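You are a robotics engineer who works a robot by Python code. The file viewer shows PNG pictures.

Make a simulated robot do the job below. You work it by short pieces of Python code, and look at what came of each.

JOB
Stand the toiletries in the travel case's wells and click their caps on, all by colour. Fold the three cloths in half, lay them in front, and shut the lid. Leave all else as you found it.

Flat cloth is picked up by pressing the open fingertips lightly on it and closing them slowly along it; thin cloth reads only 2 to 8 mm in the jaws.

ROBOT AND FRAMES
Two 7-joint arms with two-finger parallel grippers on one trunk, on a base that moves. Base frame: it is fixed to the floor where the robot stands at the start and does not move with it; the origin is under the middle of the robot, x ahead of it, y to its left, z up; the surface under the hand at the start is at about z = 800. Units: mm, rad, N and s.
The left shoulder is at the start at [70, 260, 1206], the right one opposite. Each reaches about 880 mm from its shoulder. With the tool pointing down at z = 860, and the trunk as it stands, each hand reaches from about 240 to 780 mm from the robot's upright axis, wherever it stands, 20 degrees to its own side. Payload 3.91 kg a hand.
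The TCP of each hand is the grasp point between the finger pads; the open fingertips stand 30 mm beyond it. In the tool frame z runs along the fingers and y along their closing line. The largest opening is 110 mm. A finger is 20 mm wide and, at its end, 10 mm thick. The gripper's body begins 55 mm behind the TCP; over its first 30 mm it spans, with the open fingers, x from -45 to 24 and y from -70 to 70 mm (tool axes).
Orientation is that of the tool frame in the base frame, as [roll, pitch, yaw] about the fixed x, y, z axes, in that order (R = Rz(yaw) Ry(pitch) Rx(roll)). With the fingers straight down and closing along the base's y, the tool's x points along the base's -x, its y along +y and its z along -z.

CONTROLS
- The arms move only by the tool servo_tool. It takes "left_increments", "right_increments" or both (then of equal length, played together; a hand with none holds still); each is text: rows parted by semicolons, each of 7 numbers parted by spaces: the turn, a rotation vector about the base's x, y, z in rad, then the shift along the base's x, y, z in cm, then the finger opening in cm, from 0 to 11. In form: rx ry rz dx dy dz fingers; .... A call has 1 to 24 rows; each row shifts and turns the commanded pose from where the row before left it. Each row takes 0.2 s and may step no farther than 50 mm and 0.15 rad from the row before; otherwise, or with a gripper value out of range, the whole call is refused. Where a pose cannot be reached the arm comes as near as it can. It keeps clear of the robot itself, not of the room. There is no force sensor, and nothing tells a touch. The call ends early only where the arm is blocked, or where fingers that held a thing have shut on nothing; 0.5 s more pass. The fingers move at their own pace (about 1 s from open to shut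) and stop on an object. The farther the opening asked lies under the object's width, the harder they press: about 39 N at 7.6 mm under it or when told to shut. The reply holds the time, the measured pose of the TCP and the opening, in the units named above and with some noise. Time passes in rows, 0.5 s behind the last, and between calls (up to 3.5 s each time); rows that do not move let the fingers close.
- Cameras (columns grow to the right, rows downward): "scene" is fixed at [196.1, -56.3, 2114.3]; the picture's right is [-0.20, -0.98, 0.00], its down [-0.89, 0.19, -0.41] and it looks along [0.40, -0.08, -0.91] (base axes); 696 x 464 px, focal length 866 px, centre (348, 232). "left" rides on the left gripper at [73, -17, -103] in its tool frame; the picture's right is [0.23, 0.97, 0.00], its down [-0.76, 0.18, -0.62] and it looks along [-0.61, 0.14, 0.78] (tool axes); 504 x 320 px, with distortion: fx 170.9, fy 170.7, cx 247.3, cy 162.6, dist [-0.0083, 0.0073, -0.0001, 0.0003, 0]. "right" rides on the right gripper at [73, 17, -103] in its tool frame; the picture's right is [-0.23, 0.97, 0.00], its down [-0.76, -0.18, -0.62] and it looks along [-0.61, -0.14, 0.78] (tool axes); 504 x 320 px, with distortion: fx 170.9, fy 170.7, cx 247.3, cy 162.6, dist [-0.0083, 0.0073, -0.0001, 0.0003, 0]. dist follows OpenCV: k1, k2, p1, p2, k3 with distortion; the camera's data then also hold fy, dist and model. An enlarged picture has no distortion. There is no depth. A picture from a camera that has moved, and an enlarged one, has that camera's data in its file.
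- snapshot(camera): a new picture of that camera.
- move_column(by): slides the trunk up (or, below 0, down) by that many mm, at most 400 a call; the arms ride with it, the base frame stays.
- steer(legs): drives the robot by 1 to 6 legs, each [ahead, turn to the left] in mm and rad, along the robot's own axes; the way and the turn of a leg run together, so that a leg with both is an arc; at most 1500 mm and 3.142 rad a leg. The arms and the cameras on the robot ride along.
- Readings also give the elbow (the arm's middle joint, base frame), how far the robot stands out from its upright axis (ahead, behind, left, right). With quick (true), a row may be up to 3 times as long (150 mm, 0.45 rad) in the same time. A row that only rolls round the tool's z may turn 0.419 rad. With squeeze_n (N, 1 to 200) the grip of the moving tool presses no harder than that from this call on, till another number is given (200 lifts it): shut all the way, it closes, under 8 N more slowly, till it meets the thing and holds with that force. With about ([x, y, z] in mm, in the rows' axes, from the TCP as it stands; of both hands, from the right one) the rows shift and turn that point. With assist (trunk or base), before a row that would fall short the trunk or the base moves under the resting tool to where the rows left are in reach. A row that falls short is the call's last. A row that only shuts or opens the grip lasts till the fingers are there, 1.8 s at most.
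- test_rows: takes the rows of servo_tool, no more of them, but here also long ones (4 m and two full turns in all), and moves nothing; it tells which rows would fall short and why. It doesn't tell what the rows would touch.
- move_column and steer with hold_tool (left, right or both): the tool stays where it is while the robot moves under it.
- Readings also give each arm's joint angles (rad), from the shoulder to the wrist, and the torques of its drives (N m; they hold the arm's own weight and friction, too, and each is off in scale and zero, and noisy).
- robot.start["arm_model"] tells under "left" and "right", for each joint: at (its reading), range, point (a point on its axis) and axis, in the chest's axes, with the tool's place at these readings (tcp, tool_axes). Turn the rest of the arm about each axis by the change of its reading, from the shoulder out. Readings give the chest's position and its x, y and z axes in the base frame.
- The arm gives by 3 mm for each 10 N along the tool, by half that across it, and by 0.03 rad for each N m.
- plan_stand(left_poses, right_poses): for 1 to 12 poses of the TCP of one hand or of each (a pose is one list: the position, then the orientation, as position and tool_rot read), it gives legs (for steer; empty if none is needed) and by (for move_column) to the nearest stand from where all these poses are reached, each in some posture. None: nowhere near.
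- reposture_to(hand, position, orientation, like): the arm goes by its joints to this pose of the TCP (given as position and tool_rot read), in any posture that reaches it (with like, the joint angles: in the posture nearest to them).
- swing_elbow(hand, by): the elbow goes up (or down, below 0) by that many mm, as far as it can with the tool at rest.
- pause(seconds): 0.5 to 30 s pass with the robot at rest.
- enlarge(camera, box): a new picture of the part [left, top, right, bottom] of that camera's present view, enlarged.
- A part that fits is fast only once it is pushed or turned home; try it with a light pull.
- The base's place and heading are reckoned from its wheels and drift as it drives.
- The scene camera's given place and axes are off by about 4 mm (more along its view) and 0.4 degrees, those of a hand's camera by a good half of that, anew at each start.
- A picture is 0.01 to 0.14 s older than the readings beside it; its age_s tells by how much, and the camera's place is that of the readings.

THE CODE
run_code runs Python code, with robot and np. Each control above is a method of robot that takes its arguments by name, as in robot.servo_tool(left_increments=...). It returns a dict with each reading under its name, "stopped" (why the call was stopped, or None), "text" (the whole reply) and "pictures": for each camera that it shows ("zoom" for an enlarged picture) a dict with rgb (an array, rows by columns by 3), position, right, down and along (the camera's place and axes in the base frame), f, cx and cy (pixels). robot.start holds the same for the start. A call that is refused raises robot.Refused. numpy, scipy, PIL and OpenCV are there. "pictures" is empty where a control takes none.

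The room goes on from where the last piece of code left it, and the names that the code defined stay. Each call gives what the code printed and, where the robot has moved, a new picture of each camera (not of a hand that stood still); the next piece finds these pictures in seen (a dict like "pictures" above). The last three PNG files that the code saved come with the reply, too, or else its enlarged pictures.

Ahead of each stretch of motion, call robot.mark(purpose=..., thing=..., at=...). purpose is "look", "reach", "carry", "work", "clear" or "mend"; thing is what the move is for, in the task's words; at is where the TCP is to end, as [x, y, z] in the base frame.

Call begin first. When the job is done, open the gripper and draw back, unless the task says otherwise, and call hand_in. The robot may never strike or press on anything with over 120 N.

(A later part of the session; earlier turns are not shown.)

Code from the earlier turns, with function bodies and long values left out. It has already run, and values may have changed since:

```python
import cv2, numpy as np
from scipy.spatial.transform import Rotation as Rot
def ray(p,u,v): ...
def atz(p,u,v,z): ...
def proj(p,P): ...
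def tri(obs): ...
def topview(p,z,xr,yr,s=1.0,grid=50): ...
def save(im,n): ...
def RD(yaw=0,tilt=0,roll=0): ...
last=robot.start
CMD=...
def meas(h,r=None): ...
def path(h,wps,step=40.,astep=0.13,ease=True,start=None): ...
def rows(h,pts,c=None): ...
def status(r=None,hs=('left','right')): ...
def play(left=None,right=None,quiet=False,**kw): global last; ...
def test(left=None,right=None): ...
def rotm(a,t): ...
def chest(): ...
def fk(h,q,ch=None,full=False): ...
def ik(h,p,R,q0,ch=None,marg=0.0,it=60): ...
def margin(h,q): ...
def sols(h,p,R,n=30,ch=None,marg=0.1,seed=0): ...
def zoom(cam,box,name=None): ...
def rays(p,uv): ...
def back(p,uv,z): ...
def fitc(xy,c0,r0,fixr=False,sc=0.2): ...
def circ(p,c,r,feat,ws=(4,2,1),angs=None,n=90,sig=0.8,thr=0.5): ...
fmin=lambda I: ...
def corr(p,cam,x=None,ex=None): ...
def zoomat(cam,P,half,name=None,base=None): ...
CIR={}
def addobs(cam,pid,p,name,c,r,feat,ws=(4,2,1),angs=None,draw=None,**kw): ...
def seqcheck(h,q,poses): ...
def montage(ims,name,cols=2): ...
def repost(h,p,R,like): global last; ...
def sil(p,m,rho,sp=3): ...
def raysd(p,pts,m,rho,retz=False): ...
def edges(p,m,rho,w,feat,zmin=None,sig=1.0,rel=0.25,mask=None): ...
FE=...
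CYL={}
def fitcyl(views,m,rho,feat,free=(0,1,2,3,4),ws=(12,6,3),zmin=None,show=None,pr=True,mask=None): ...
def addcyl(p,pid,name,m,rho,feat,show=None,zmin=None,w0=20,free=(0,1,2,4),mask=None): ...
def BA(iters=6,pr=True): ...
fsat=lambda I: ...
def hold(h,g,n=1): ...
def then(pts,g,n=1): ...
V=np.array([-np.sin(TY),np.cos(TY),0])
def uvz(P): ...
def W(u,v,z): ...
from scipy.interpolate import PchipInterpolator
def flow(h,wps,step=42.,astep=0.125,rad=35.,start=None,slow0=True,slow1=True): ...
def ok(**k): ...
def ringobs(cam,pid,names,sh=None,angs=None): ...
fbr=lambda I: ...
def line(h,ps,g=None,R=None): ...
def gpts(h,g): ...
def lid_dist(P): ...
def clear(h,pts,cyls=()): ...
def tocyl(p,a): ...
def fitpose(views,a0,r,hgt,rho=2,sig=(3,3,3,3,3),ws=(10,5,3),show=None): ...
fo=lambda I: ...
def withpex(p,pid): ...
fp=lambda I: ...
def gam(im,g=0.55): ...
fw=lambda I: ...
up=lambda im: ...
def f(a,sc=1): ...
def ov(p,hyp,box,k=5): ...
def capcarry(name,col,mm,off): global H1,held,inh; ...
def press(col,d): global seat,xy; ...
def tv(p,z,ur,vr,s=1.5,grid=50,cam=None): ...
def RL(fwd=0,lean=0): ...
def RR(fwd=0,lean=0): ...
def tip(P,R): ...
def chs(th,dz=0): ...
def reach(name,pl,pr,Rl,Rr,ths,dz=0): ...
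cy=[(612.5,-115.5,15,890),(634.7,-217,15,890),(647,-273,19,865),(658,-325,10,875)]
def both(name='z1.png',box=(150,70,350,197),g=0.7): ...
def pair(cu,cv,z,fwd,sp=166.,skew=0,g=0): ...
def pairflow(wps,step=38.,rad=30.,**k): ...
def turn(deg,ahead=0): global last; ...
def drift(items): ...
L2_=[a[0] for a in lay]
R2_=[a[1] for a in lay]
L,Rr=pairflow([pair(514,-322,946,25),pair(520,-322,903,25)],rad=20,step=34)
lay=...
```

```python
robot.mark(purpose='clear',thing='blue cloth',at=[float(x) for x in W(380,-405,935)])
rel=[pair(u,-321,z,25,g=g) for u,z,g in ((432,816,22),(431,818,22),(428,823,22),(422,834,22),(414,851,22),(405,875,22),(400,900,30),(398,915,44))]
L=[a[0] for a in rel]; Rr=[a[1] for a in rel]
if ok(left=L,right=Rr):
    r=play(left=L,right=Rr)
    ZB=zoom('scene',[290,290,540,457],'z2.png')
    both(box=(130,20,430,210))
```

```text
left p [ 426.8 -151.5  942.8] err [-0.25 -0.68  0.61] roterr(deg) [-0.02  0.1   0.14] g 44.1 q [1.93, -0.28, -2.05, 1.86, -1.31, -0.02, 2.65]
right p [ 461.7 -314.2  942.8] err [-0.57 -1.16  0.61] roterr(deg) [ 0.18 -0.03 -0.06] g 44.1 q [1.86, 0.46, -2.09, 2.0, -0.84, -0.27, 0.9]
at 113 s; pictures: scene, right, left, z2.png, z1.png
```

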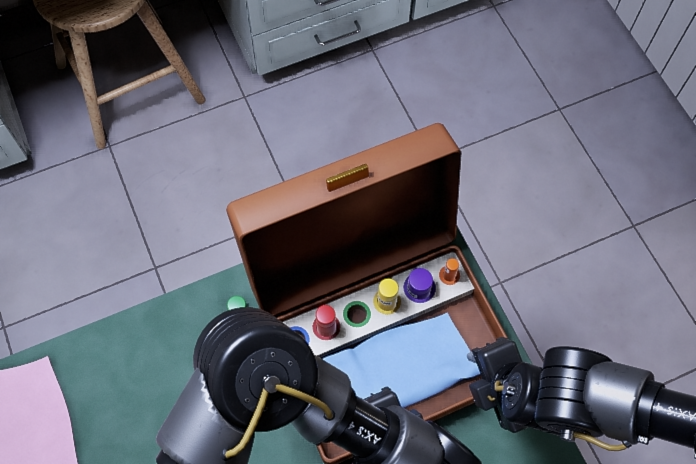

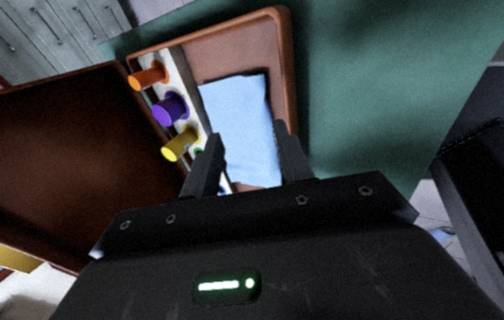

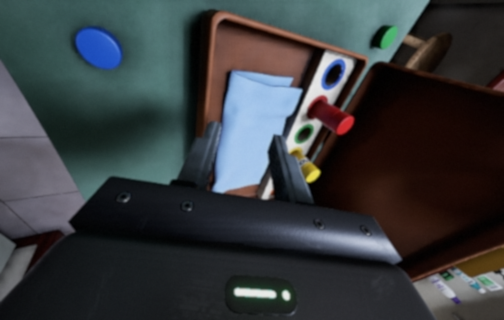

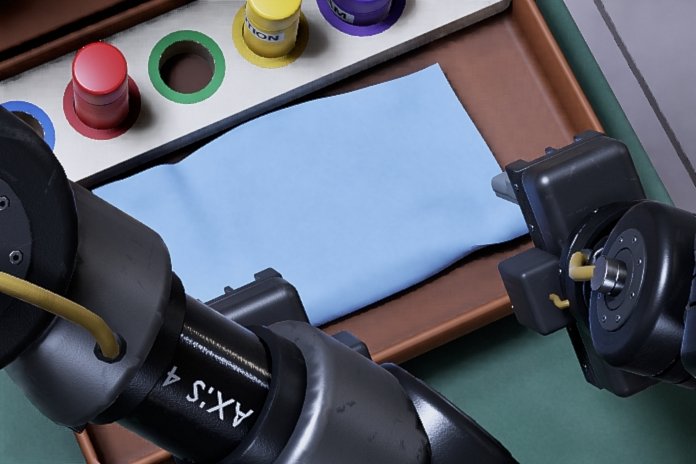

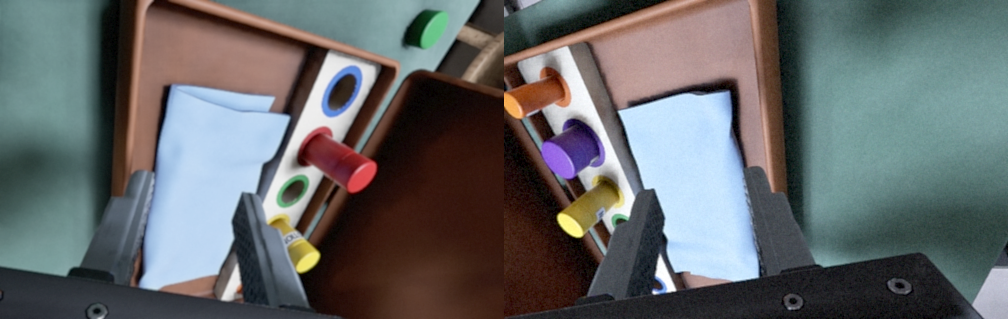

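```python
zl_=zoom('left',[190,55,330,144]); zl2=zoom('left',[180,50,420,202]); zr_=zoom('right',[130,55,350,195])
save(np.vstack([tv(zl2,810,(370,560),(-490,-155),2.4,cam='left'),tv(zr_,810,(370,560),(-490,-155),2.4,cam='right')]),'z1.png')
montage([gam(zl_['rgb'],1.6),gam(zoom('right',[185,58,285,122])['rgb'],1.0)],'z2.png')
```

```text
at 113 s; pictures: z1.png, z2.png
```

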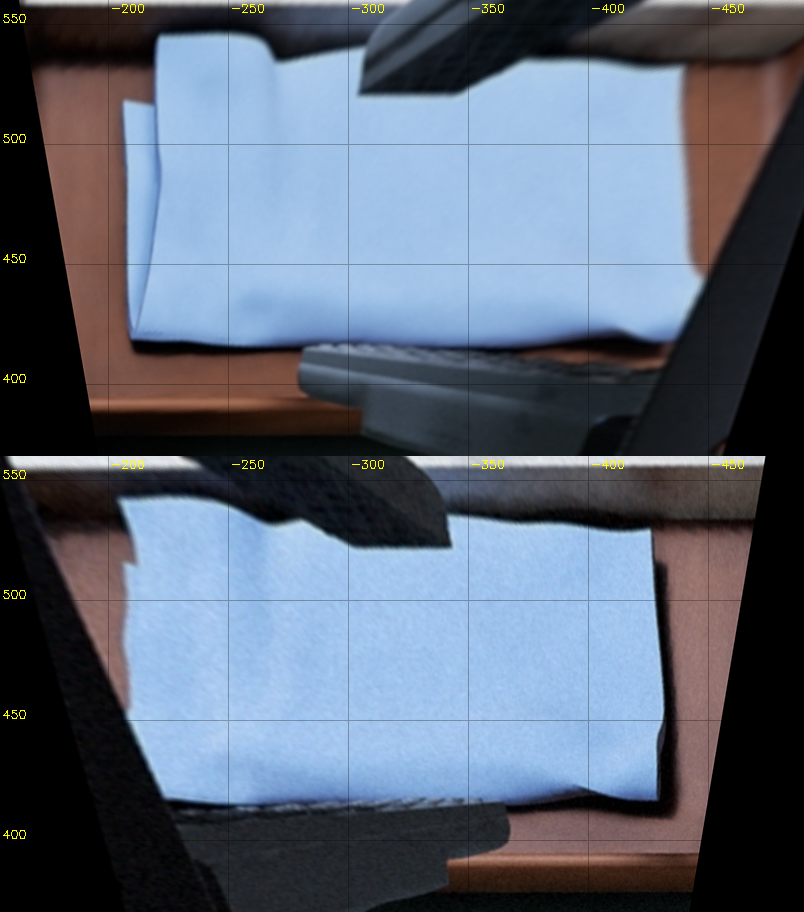

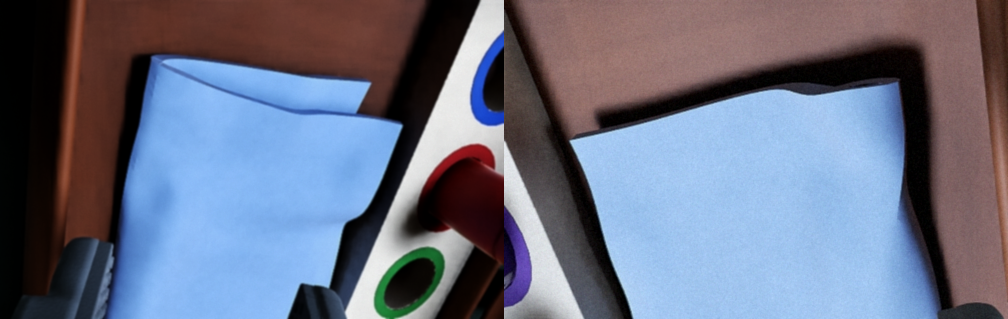

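```python
PL,PR=(614.5,362),(608.5,193)
for ln in (0,8,12): reach('pink lean %d'%ln,(*PL,801),(*PR,801),RL(),RR(0,ln),[26,28])
robot.mark(purpose='reach',thing='pink cloth',at=[float(x) for x in W(*PR,833)])
r=turn(27.5+20.1)
```

```text
pink lean 0 heading 26 left err   0.0 q [1.56, 0.03, -2.43, 0.69, -0.93, 0.62, 0.63] | right err  21.4 q [1.55, -0.32, -2.31, 0.68, -0.94, 0.51, 1.45]
pink lean 0 heading 28 left err   0.0 q [1.53, -0.06, -2.49, 0.56, -0.93, 0.7, 0.6] | right err  12.3 q [1.56, -0.32, -2.42, 0.69, -0.89, 0.59, 1.52]
pink lean 8 heading 26 left err   0.0 q [1.56, 0.03, -2.43, 0.69, -0.93, 0.62, 0.63] | right err   0.0 q [1.51, -0.32, -2.28, 0.58, -0.93, 0.55, 1.38]
pink lean 8 heading 28 left err   0.0 q [1.53, -0.06, -2.49, 0.56, -0.93, 0.7, 0.6] | right err   0.0 q [1.48, -0.25, -2.06, 0.59, -1.08, 0.38, 1.24]
pink lean 12 heading 26 left err   0.0 q [1.56, 0.03, -2.43, 0.69, -0.93, 0.62, 0.63] | right err   0.0 q [1.46, -0.23, -2.0, 0.62, -1.04, 0.34, 1.21]
pink lean 12 heading 28 left err   0.0 q [1.53, -0.06, -2.49, 0.56, -0.93, 0.7, 0.6] | right err   0.0 q [1.46, -0.15, -1.91, 0.71, -1.07, 0.24, 1.22]
left [439.9  108.33 942.  ] 44.1
right [558.55  -7.38 942.5 ] 44.1
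None [-0.6, -3.1, 0.453] 25.954988119426293
at 117 s; pictures: scene, right, left
```

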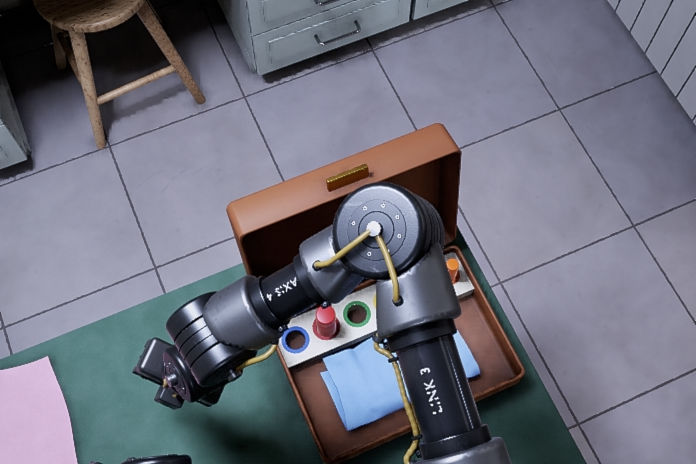

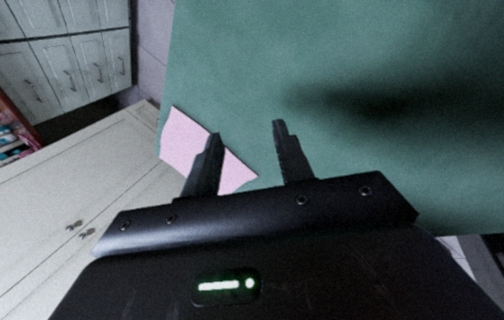

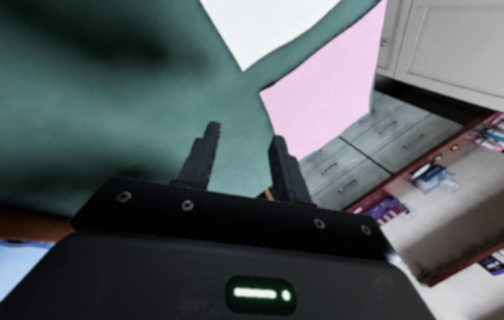

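```python
def tp(P,R,g): return (tip(W(*P),R),R,g)
for ln in (0,5,9,13):
    Rp=RR(0,ln)
    L=flow('left',[tp((600,350,865),RL(),44),tp((*PL,828),RL(),44)],rad=30)
    Rr=flow('right',[tp((595,170,865),Rp,44),tp((*PR,828),Rp,44)],rad=30,step=30,astep=0.11)
    n=max(len(L),len(Rr)); Lx=L+[L[-1]]*(n-len(L))+[tp((*PL,798),RL(),44)]; Rx=[Rr[0]]*0+Rr+[Rr[-1]]*(n-len(Rr))+[tp((*PR,798),Rp,44)]
    print(ln,len(L),len(Rr),[round(np.linalg.norm(a[0]-b[0])) for a,b in zip(Lx,Rx)])
    if ok(left=Lx,right=Rx): print('ok at lean',ln); break
```

```text
0 10 12 [164, 163, 164, 169, 175, 184, 194, 204, 201, 187, 174, 169, 169]
right hand would fall short: row 11, 12, 13 (row 11: joint 2, 3 at its end (1 is at the shoulder); short by 9.0 mm and 0.0 rad; no clear posture reaches the last pose from here; it does with the base 100.0 mm ahead and 0.0 to the left; it does with the tool turned by [0.227, -0.14, 0.0] rad about the base axes; with assist the robot looks for a place from which the rows are in reach)
5 10 11 [164, 161, 161, 163, 168, 174, 183, 191, 186, 177, 172, 172]
ok at lean 5
at 117 s; pictures: scene
```

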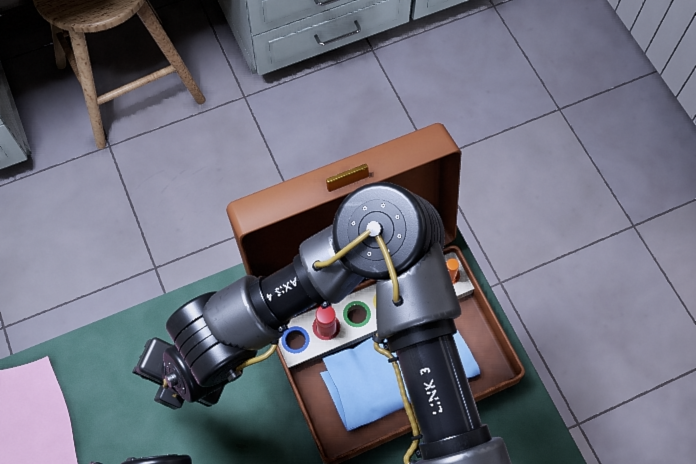

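```python
Rp=RR(0,8); PR=(608.5,195)
L=flow('left',[tp((600,350,865),RL(),44),tp((*PL,828),RL(),44)],rad=30)
Rr=flow('right',[tp((595,170,865),Rp,44),tp((*PR,828),Rp,44)],rad=30,step=30,astep=0.115)
if ok(left=L+[L[-1]]*(len(Rr)-len(L)),right=Rr+[Rr[-1]]*(len(L)-len(Rr))):
    r=play(left=L,right=Rr)
    bL=robot.snapshot(camera='left')['pictures']['left']; bR=robot.snapshot(camera='right')['pictures']['right']
    save(np.hstack([tv(bL,803,(470,750),(270,420),2.4,cam='left'),tv(bR,803,(470,750),(140,290),2.4,cam='right')]),'z2.png')
```

```text
left p [523.  484.3 858.3] err [-0.7   0.16  0.3 ] roterr(deg) [ 0.02 -0.09  0.14] g 44.1 q [1.59, 0.07, -2.26, 0.7, -1.09, 0.52, 0.52]
right p [554.  315.8 857.8] err [-0.16  0.21  0.09] roterr(deg) [-0.13  0.18  0.2 ] g 44.1 q [1.54, -0.33, -2.2, 0.55, -1.04, 0.54, 1.3]
at 119 s; pictures: scene, right, left, z2.png
```

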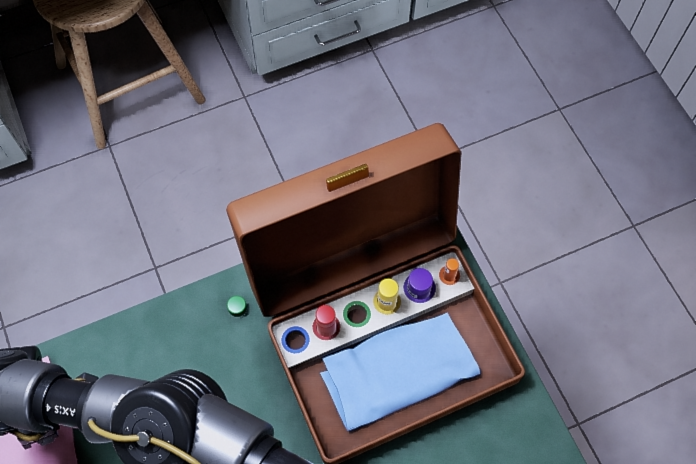

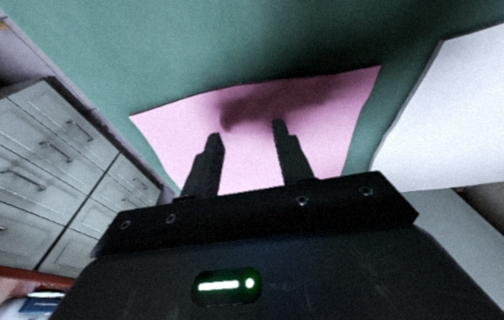

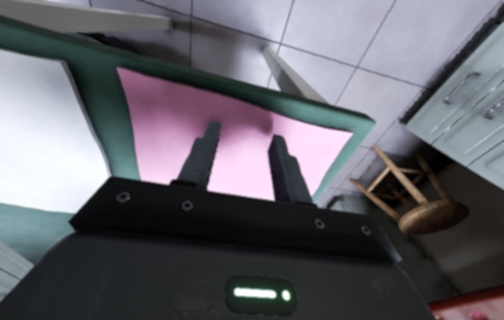

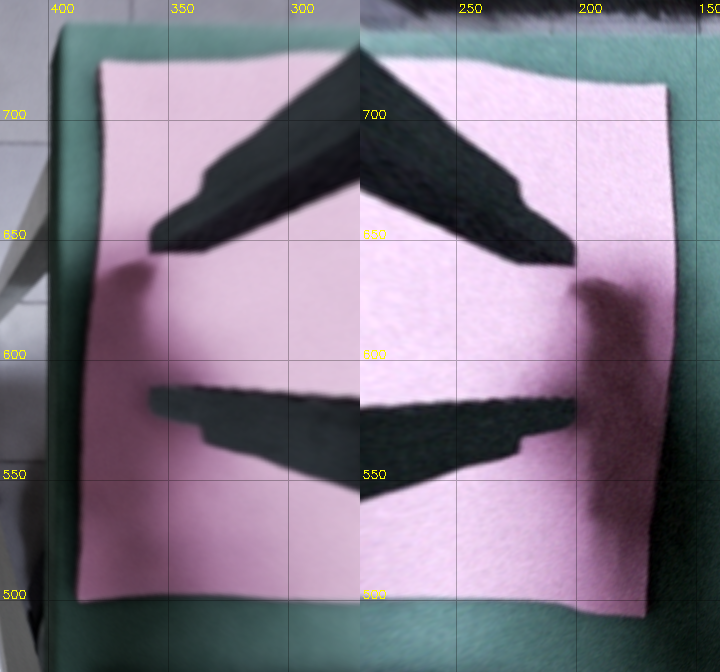

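```python
PL,PR=(616,354),(608.5,189)
def pinch(name,PL,PR,Rl,Rr_,zl=800.5,zr=800.5):
    dn=(817,808,803)
    r=play(left=[tp((*PL,z),Rl,44) for z in dn+(zl-1,)],right=[tp((*PR,z+zr-zl),Rr_,44) for z in dn+(zl-1,)])
    robot.mark(purpose='work',thing=name,at=[float(x) for x in W(*PR,833)])
    gs=(39,34,29,24,19,14,8,0)
    r=play(left=[tp((*PL,zl),Rl,g) for g in gs],right=[tp((*PR,zr),Rr_,g) for g in gs])
    both(box=(100,50,400,240))
pinch('pink cloth',PL,PR,RL(),Rp,801,801.8)
```

```text
left p [526.3 477.1 833.8] err [-0.56  0.46  3.8 ] roterr(deg) [ 0.18 -0.29  0.25] g 44.1 q [1.53, 0.03, -2.29, 0.62, -1.06, 0.54, 0.52]
right p [555.4 309.7 833.8] err [-0.03 -0.03  3.29] roterr(deg) [-0.07 -0.11  0.16] g 44.1 q [1.48, -0.33, -2.22, 0.52, -1.0, 0.52, 1.29]
left p [526.7 476.3 834. ] err [-0.16 -0.34  3.  ] roterr(deg) [0.22 0.07 0.02] g 6.0 q [1.53, 0.02, -2.3, 0.61, -1.06, 0.55, 0.51]
right p [555.3 309.9 834.5] err [-0.13  0.17  2.99] roterr(deg) [-0.22  0.04  0.24] g 8.4 q [1.49, -0.33, -2.22, 0.52, -1.01, 0.53, 1.28]
at 128 s; pictures: scene, right, left, z1.png
```

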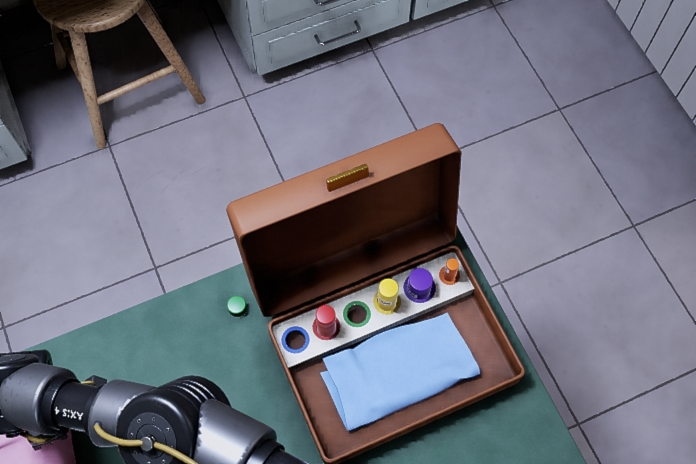

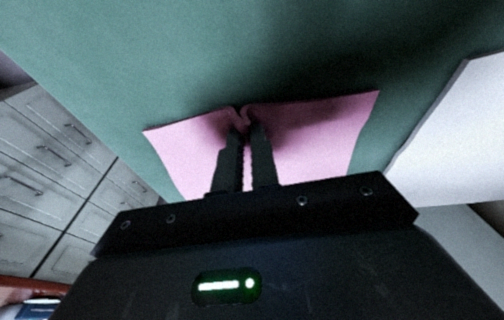

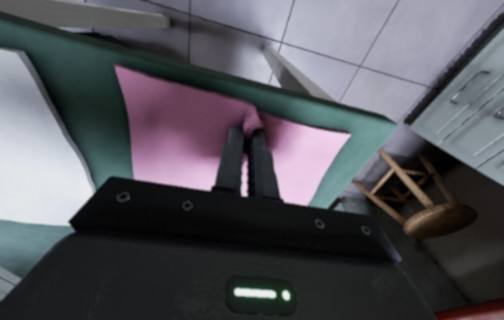

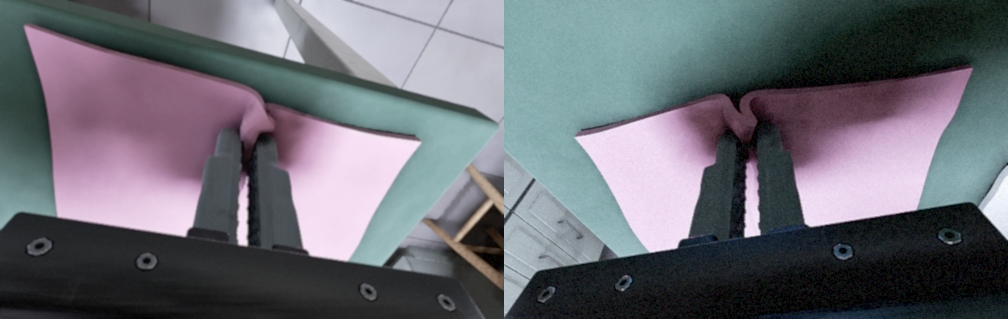

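```python
for h,uvs in (('left',((115,65),(350,133))),('right',((379,91),(143,130)))):
    print(h,[uvz(atz(corr(seen[h],h),u,v,803)).round() for u,v in uvs])
def pair(cu,cv,z,fwd,sp=165.,rot=0,g=0,lean=0):
    Z=Rot.from_euler('z',rot,degrees=True); Rl,Rr=Z*RL(fwd),Z*RR(fwd,lean); c=W(cu,cv,z); d=Z.apply(V)*sp/2
    return (tip(c+d,Rl),Rl,g),(tip(c-d,Rr),Rr,g)
def pairpath(keys,n):
    """keys: rows of (u,v,z,fwd,rot,lean); smooth curve through them with n[i] rows on leg i"""
    K=np.array(keys,float); t=np.r_[0,np.cumsum(n)]; f=PchipInterpolator(t,K)
    out=[pair(a[0],a[1],a[2],a[3],rot=a[4],lean=a[5],sp=SPC) for a in f(np.arange(1,t[-1]+1))]
    L=[o[0] for o in out]; Rr=[o[1] for o in out]
    for h,s in (('left',L),('right',Rr)):
        P=np.array([CMD[h]['p']]+[a[0] for a in s]); Q=Rot.concatenate([CMD[h]['R']]+[a[1] for a in s])
        print(h,'max step',np.linalg.norm(np.diff(P,axis=0),axis=1).max().round(1),(Q[1:]*Q[:-1].inv()).magnitude().max().round(3),end='; ')
    print(len(L)); return L,Rr
SPC=165.; cu,cv=(PL[0]+PR[0])/2,(PL[1]+PR[1])/2; r0=-np.degrees(np.arctan2(PL[0]-PR[0],PL[1]-PR[1]))
L,Rr=pairpath([(cu,cv,802,0,r0,8),(cu,cv,822,0,r0,8),(cu-4,cv-2,895,0,r0,7),(565,232,940,5,6,3),(500,158,950,12,24,0),(492,148,950,13,26,0)],[2,3,3,3,1])
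if ok(left=L,right=Rr):
    robot.mark(purpose='carry',thing='pink cloth',at=[float(x) for x in W(415,-405,850)])
    r=play(left=L,right=Rr)
    both(box=(130,20,370,172))
```

```text
left [array([516., 388., 803.]), array([705., 378., 803.])]
right [array([504., 173., 803.]), array([693., 162., 803.])]
left max step 48.8 0.134; right max step 31.3 0.132; 12
left p [392.6 309.4 979.4] err [-0.42 -0.23  0.17] roterr(deg) [-0.15 -0.09 -0.02] g 4.5 q [1.94, 0.21, -1.98, 2.02, -1.22, -0.01, 1.99]
right p [494.4 180.3 979.7] err [-0.77  0.25  0.47] roterr(deg) [-0.1   0.31 -0.33] g 3.9 q [1.88, 0.15, -1.9, 1.8, -1.19, 0.01, 1.44]
at 132 s; pictures: scene, right, left, z1.png
```

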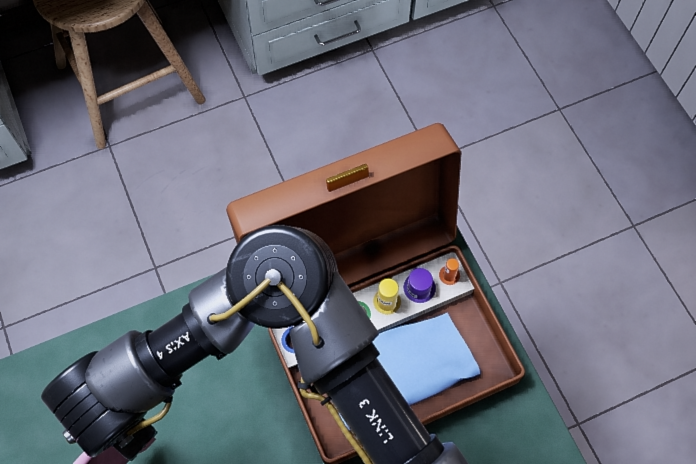

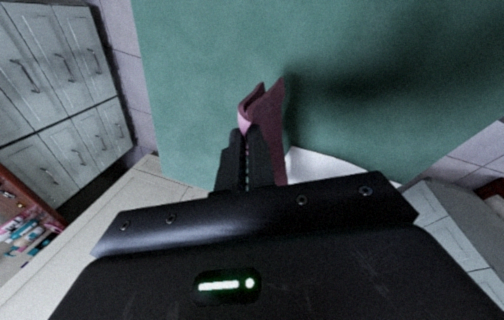

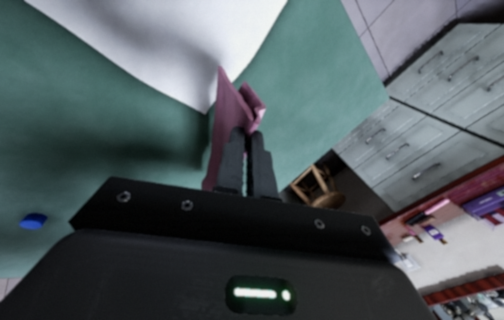

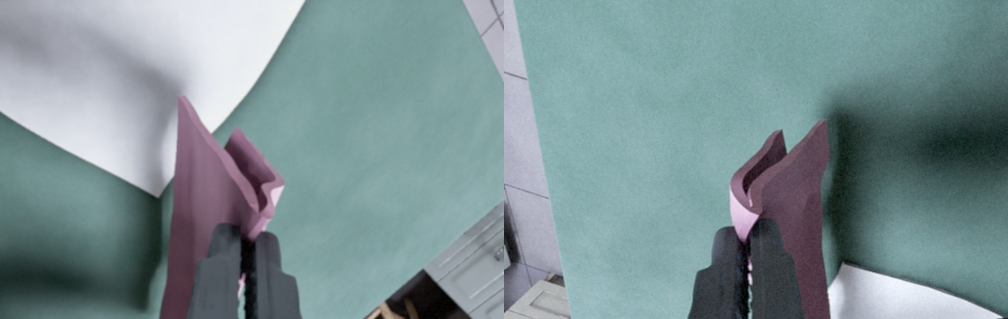

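```python
r=turn(-46.5)
drift([('right','w_green'),('right','bcap'),('left','gcap'),('left','w_blue')])
both(box=(130,20,370,172))
```

```text
left [ 471.07 -169.    979.1 ] 4.5
right [ 415.09 -324.05  978.8 ] 3.9
None [2.2, 1.1, -0.351] -20.110818609091893
right w_green du,dv [0.64 1.3 ] r 22.0 90
right bcap du,dv [0.5  0.21] 136
left gcap du,dv [3.51 1.69] 81
left w_blue du,dv [2.32 0.38] r 22.2 90
at 136 s; pictures: scene, right, left, z1.png
```

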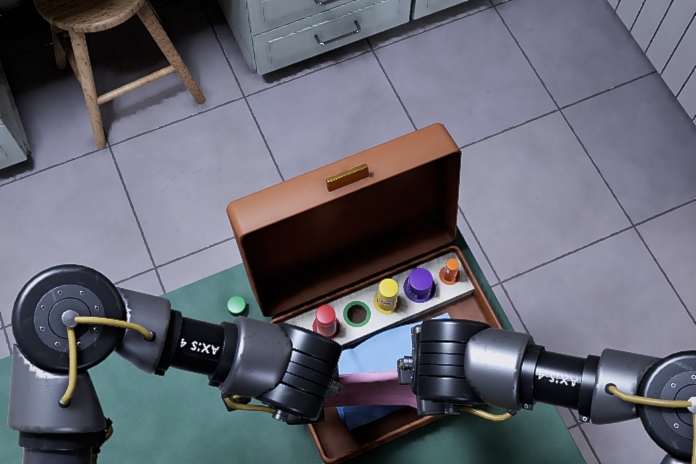

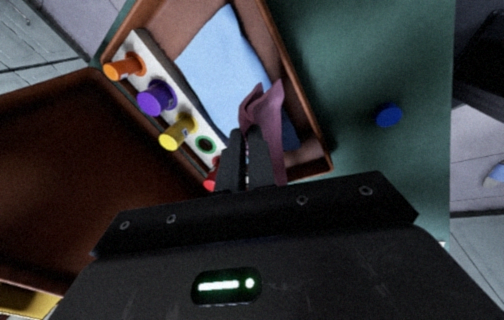

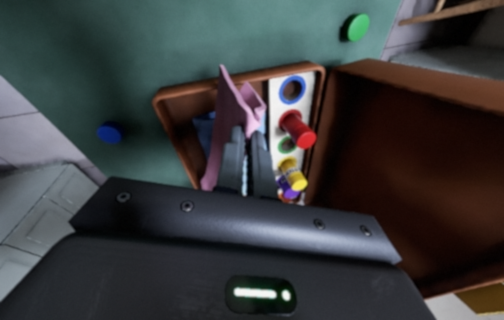

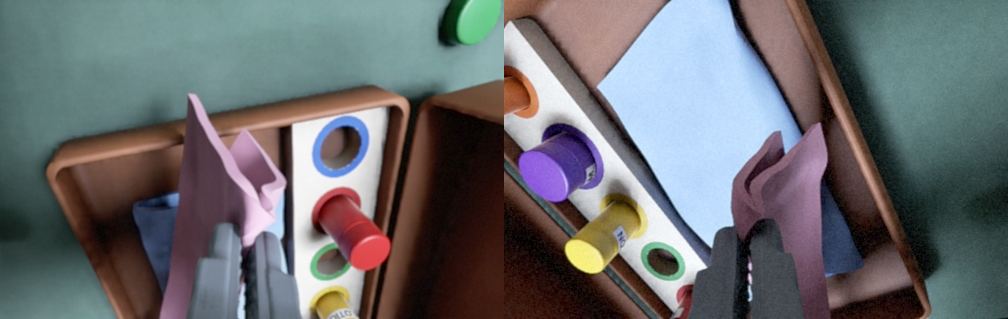

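```python
def pairstate():
    a=CMD['left']['p']+CMD['left']['R'].apply([0,0,30]); b=CMD['right']['p']+CMD['right']['R'].apply([0,0,30]); c=uvz((a+b)/2); d=uvz(a-b)
    fwd=np.degrees(np.arccos(-CMD['left']['R'].apply([0,0,1])[2]))
    return (c[0],c[1],c[2],fwd,-np.degrees(np.arctan2(d[0],d[1])),0)
k0=pairstate(); print(np.round(k0,1))
L,Rr=pairpath([k0,(500,-305,948,22,-5,0),(526,-321,936,25,0,0),(528,-321,925,25,0,0)],[4,2,2])
lay=[pair(u,-321,z,25) for u,z in ((526,915),(518,907),(505,899),(490,890),(474,879),(459,866),(446,852),(436,840),(430,831),(428,828))]
L2_=[a[0] for a in lay]; R2_=[a[1] for a in lay]
clear('left',[(a,b,6) for a,b,_ in L+L2_],cy); clear('right',[(a,b,6) for a,b,_ in Rr+R2_],cy)
if ok(left=L+L2_,right=Rr+R2_):
    r=play(left=L+L2_,right=Rr+R2_)
    both(box=(130,20,430,210))
```

```text
[ 449.4 -248.9  949.7   13.   -19.9    0. ]
left max step 16.1 0.084; right max step 25.6 0.088; 8
least clearance [ 82.  33.  93. 150. 206.] at rows [7 9 9 9 9]
least clearance [ 82. 142.  51.  53.  62.] at rows [ 7  9  9 10  9]
left p [ 456.6 -145.   855.3] err [ 0.13 -0.05  0.11] roterr(deg) [ 0.18 -0.03 -0.03] g 4.5 q [1.7, -0.26, -2.16, 1.7, -1.29, -0.21, 2.52]
right p [ 491.4 -305.6  855.6] err [-0.08  0.59  0.41] roterr(deg) [ 0.05  0.29 -0.23] g 3.9 q [1.63, 0.39, -2.09, 1.78, -0.77, -0.35, 0.74]
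at 140 s; pictures: scene, right, left, z1.png
```

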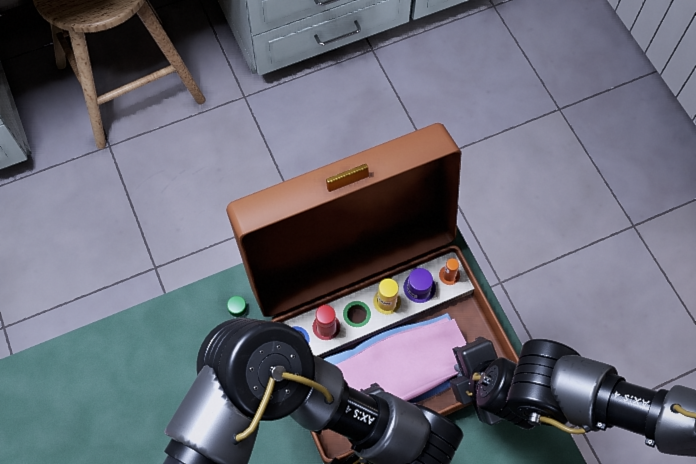

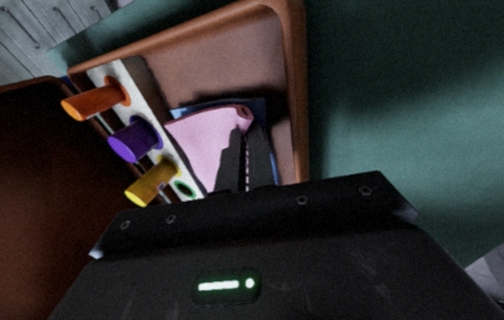

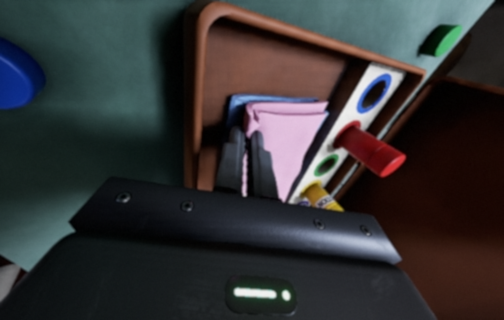

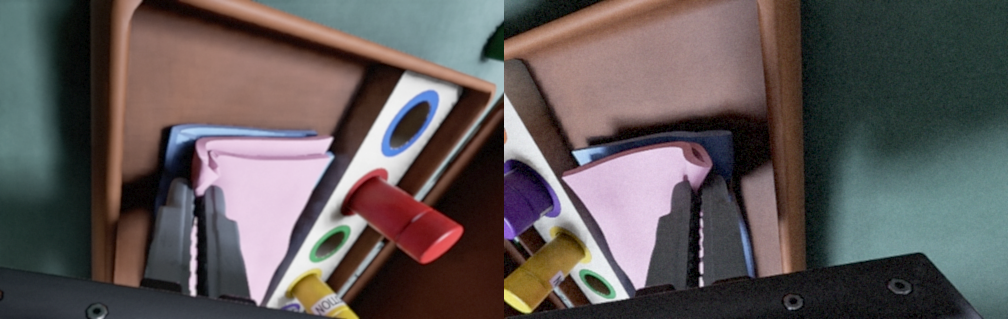

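```python
robot.mark(purpose='clear',thing='pink cloth',at=[float(x) for x in W(385,-405,945)])
rel=[pair(u,-321,z,25,g=g) for u,z,g in ((429,829,22),(428,831,22),(425,836,22),(419,847,22),(411,864,22),(403,886,22),(399,906,30),(398,918,44))]
L=[a[0] for a in rel]; Rr=[a[1] for a in rel]
if ok(left=L,right=Rr):
    r=play(left=L,right=Rr)
    zl2=zoom('left',[180,50,420,202]); zr_=zoom('right',[130,55,350,195])
    save(np.vstack([tv(zl2,822,(370,560),(-490,-155),2.2,cam='left'),tv(zr_,822,(370,560),(-490,-155),2.2,cam='right')]),'z1.png')
    montage([gam(zoom('left',[205,55,325,131])['rgb'],1.4),gam(zoom('right',[185,58,285,122])['rgb'],1.0)],'z2.png')
```

```text
left p [ 426.7 -150.5  945.3] err [-0.45  0.81  0.11] roterr(deg) [ 0.   -0.01 -0.03] g 44.4 q [1.94, -0.28, -2.05, 1.87, -1.31, -0.02, 2.65]
right p [ 461.2 -312.3  945.6] err [-0.96  0.26  0.41] roterr(deg) [-0.07 -0.21  0.17] g 43.8 q [1.82, 0.48, -2.02, 2.01, -0.91, -0.29, 0.9]
at 142 s; pictures: scene, right, left, z1.png, z2.png
```

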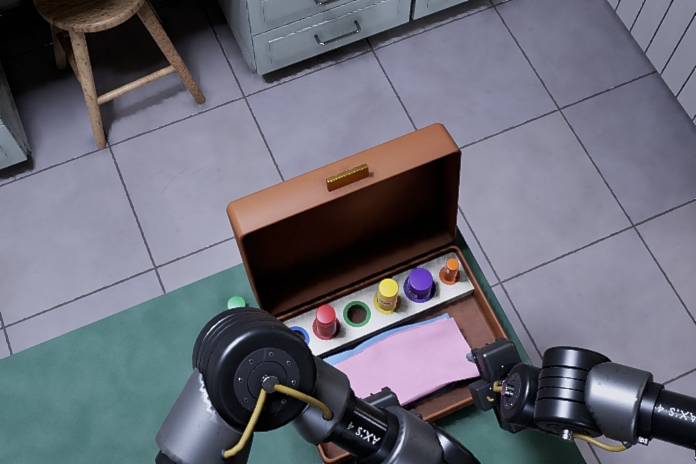

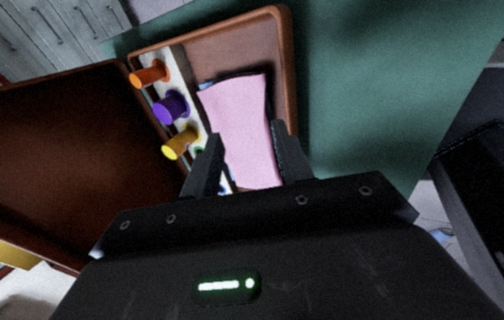

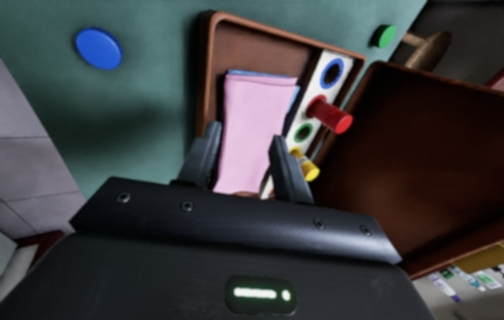

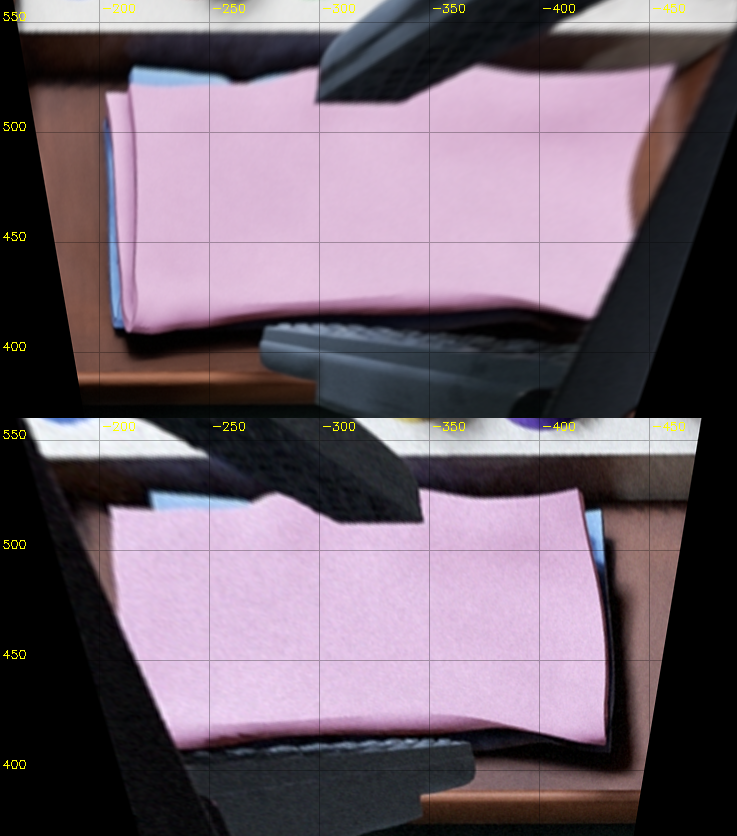

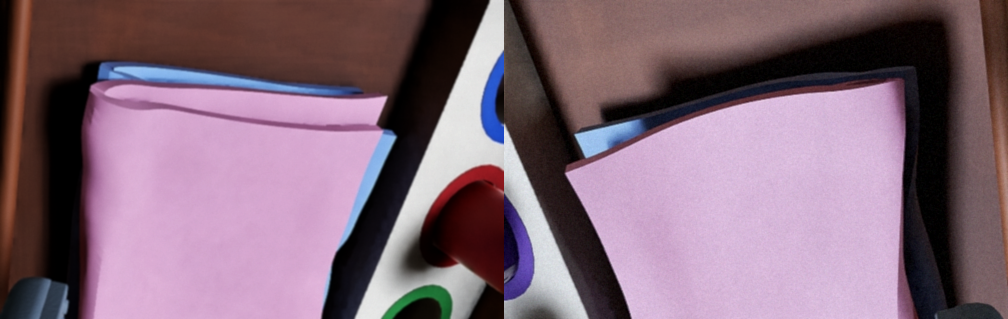

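```python
a=zoom('scene',[385,295,501,372]); b=zoom('right',[175,65,259,118]); c_=zoom('left',[205,160,289,213])
montage([a['rgb'],gam(b['rgb'],0.45),gam(c_['rgb'],0.8)],'z1.png',2)
```

```text
at 142 s; pictures: z1.png
```

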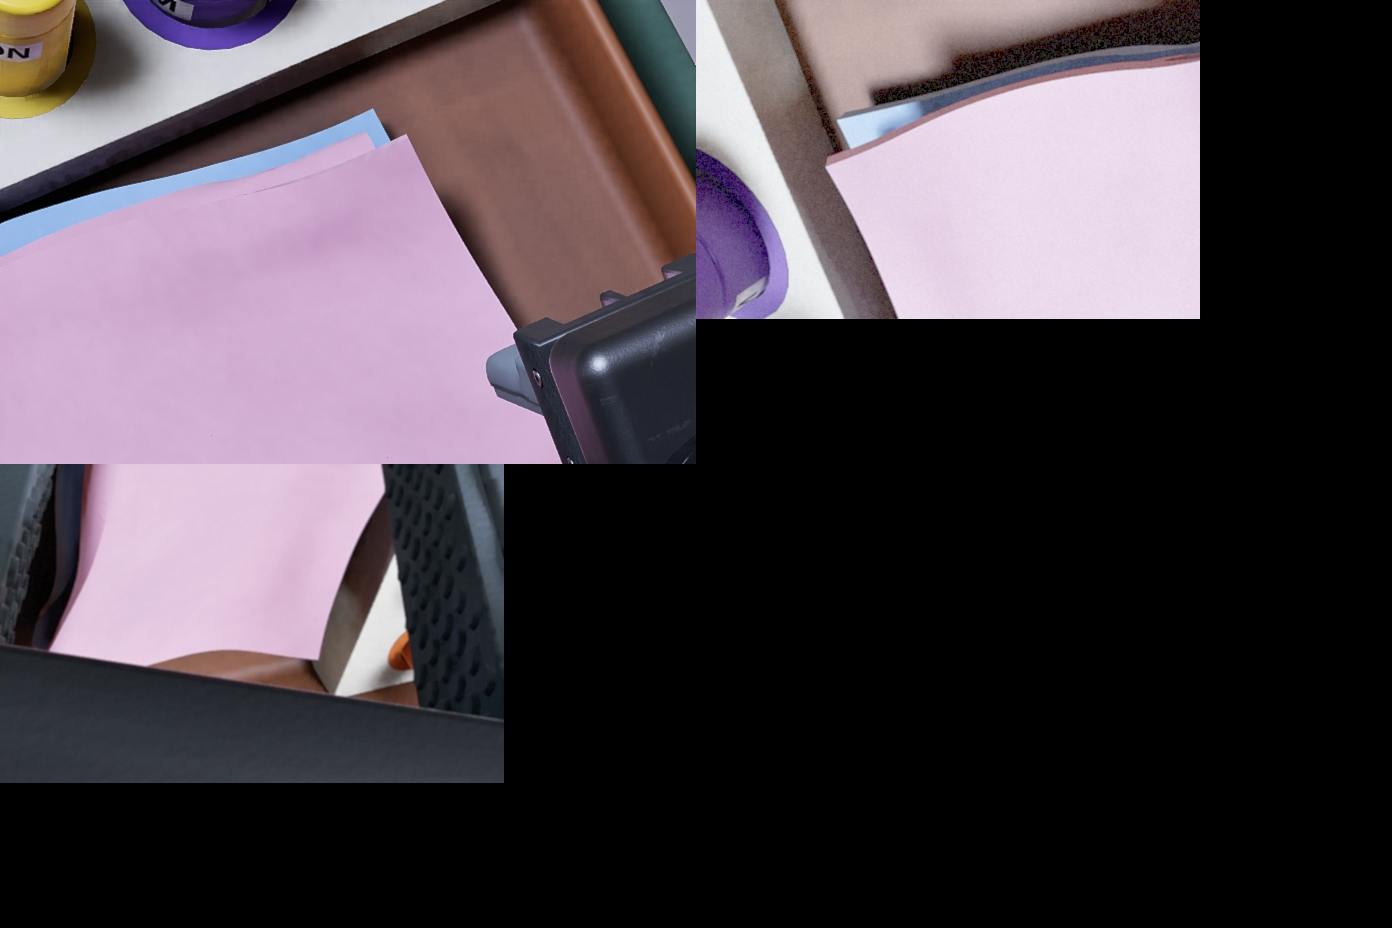

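```python
P,e=tri([(corr(a,'scene'),407,135),(corr(b,'right'),131,165),(corr(c_,'left'),318,195)]); print('pink corner',uvz(P),e)
P,e=tri([(corr(a,'scene'),373,109),(corr(b,'right'),143,120)]); print('blue corner',uvz(P),e)
WL,WR=(354,358),(346,190)
robot.mark(purpose='reach',thing='white cloth',at=[float(x) for x in W(*WR,833)])
r=turn(53)
k0=pairstate(); print(np.round(k0,1))
SPC=167.; L,Rr=pairpath([k0,(420,190,900,12,24,0),(355,268,848,1,0,0),(350,274,828,0,-2.7,0)],[5,5,2])
L=[(a,b,44) for a,b,_ in L]; Rr=[(a,b,44) for a,b,_ in Rr]
if ok(left=L+[tp((*WL,798),RL(),44)],right=Rr+[tp((*WR,798),RR(),44)]):
    r=play(left=L,right=Rr)
    bL=robot.snapshot(camera='left')['pictures']['left']; bR=robot.snapshot(camera='right')['pictures']['right']
    save(np.hstack([tv(bL,803,(205,485),(270,420),2.4,cam='left'),tv(bR,803,(205,485),(140,290),2.4,cam='right')]),'z2.png')
```

```text
pink corner [ 503.93 -424.34  847.3 ] [0.88 1.14 1.79]
blue corner [ 520.38 -427.    818.85] [0.29 0.29]
left [427.45 149.51 945.1 ] 44.4
right [555.33  45.2  945.3 ] 43.8
None [2.1, -3.0, 0.543] 31.111608275603704
[499.4 107.2 918.   25.   50.8   0. ]
left max step 28.3 0.111; right max step 30.5 0.115; 12
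left p [269.7 425.2 857.5] err [-0.34  0.83 -0.5 ] roterr(deg) [-0.    0.02  0.03] g 44.4 q [1.74, 0.5, -2.18, 2.02, -1.03, -0.08, 1.07]
right p [296.8 260.1 857.5] err [-0.95  0.42 -0.5 ] roterr(deg) [ 0.05 -0.32  0.18] g 43.8 q [1.61, -0.23, -1.93, 1.69, -1.21, -0.01, 2.29]
at 148 s; pictures: scene, right, left, z2.png
```

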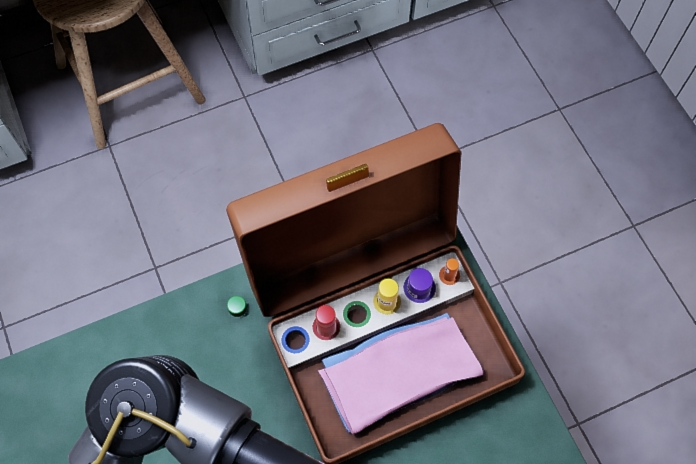

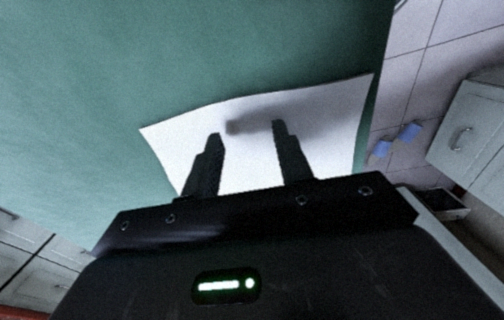

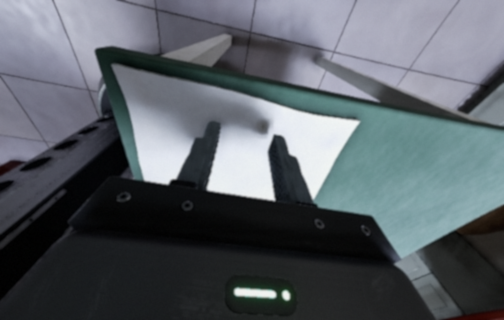

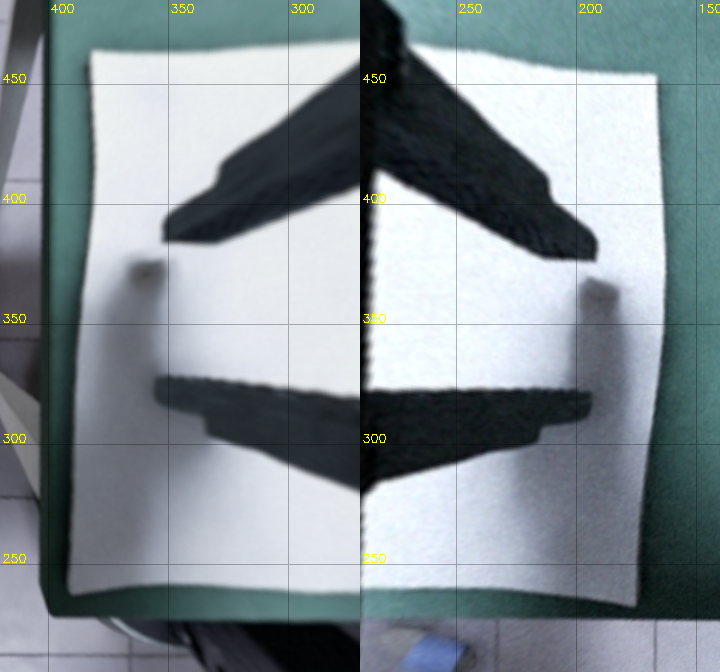

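```python
WL,WR=(354,358),(347,191)
pinch('white cloth',WL,WR,RL(),RR(),801,800.6)
```

```text
left p [269.3 425.  833.4] err [-0.68  0.04  3.4 ] roterr(deg) [-0.18 -0.25 -0.15] g 43.8 q [1.68, 0.5, -2.19, 1.98, -1.01, -0.12, 1.08]
right p [298.5 260.7 833.1] err [-0.07  0.42  3.5 ] roterr(deg) [ 0.19 -0.34 -0.06] g 43.8 q [1.56, -0.24, -1.97, 1.64, -1.18, -0.04, 2.21]
left p [269.5 424.4 833.7] err [-0.48 -0.56  2.7 ] roterr(deg) [ 0.07  0.23 -0.15] g 6.3 q [1.68, 0.49, -2.19, 1.98, -1.01, -0.12, 1.09]
right p [298.  261.  833.3] err [-0.57  0.72  2.7 ] roterr(deg) [ 0.35 -0.25 -0.17] g 8.7 q [1.56, -0.24, -1.96, 1.64, -1.18, -0.04, 2.21]
at 157 s; pictures: scene, right, left, z1.png
```

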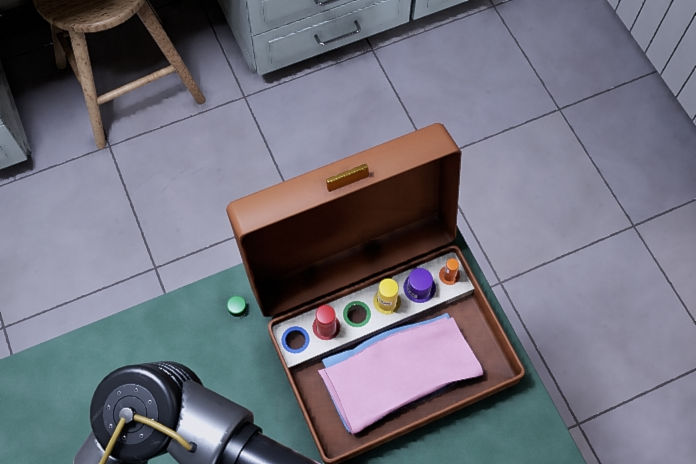

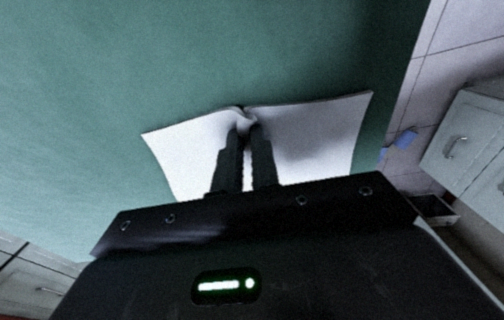

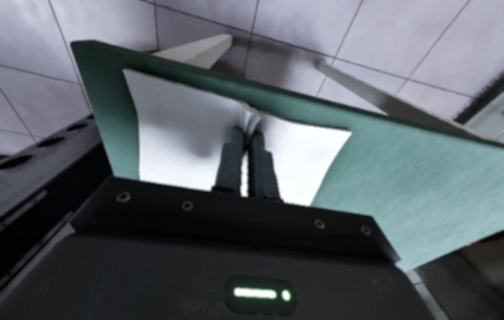

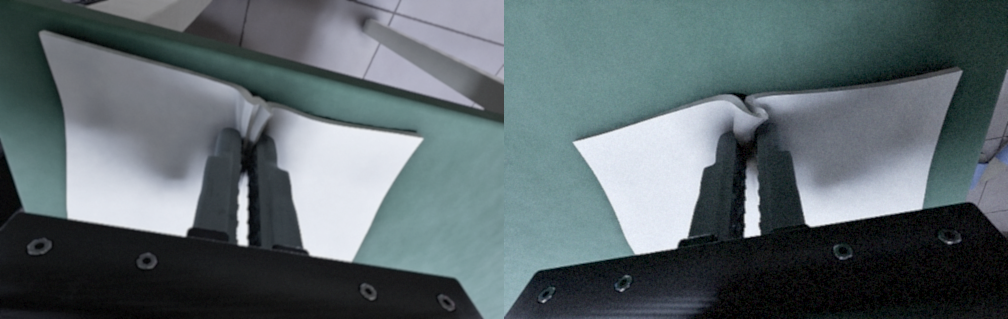

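```python
for h,uvs in (('left',((123,68),(352,131))),('right',((373,91),(141,134)))):
    print(h,[uvz(atz(corr(seen[h],h),u,v,803)).round() for u,v in uvs])
SPC=166.5; cu,cv=(WL[0]+WR[0])/2,(WL[1]+WR[1])/2; r0=-np.degrees(np.arctan2(WL[0]-WR[0],WL[1]-WR[1]))
L,Rr=pairpath([(cu,cv,802,0,r0,0),(cu,cv,822,0,r0,0),(cu+3,cv-2,895,0,r0,0),(400,243,950,5,10,0),(468,198,965,12,29,0),(476,193,965,13,31,0)],[2,3,3,3,1])
if ok(left=L,right=Rr):
    robot.mark(purpose='carry',thing='white cloth',at=[float(x) for x in W(415,-405,868)])
    r=play(left=L,right=Rr)
    ims=[gam(zoom(h,(130,20,370,172))['rgb'],0.9) for h in ('left','right')]
    if min(last['left_grip_width'],last['right_grip_width'])>2:
        r=turn(-51.7)
        drift([('right','w_green'),('right','bcap'),('left','w_blue')])
        ims+=[gam(zoom(h,(130,20,370,172))['rgb'],0.9) for h in ('left','right')]
    montage(ims,'z1.png')
```

```text
left [array([258., 391., 803.]), array([442., 383., 803.])]
right [array([247., 176., 803.]), array([437., 168., 803.])]
left max step 27.5 0.137; right max step 38.6 0.137; 12
left p [362.6 345.6 994.1] err [ 0.35 -0.02 -0.13] roterr(deg) [-0.09  0.1  -0.32] g 6.0 q [2.0, 0.21, -1.99, 2.02, -1.19, 0.03, 1.98]
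right p [476.  224.3 993.8] err [-0.34 -0.04 -0.43] roterr(deg) [ 0.15 -0.15 -0.06] g 4.2 q [1.96, 0.13, -1.98, 1.83, -1.11, 0.06, 1.48]
left [ 472.86 -164.99  994.4 ] 6.0
right [ 416.83 -321.26  994.3 ] 4.2
None [-2.4, 0.2, -0.341] -19.537860813961075
right w_green du,dv [0.19 0.58] r 22.0 90
right bcap du,dv [ 0.22 -0.23] 134
left w_blue du,dv [ 2.23 -0.61] r 22.2 90
at 164 s; pictures: scene, right, left, z1.png
```

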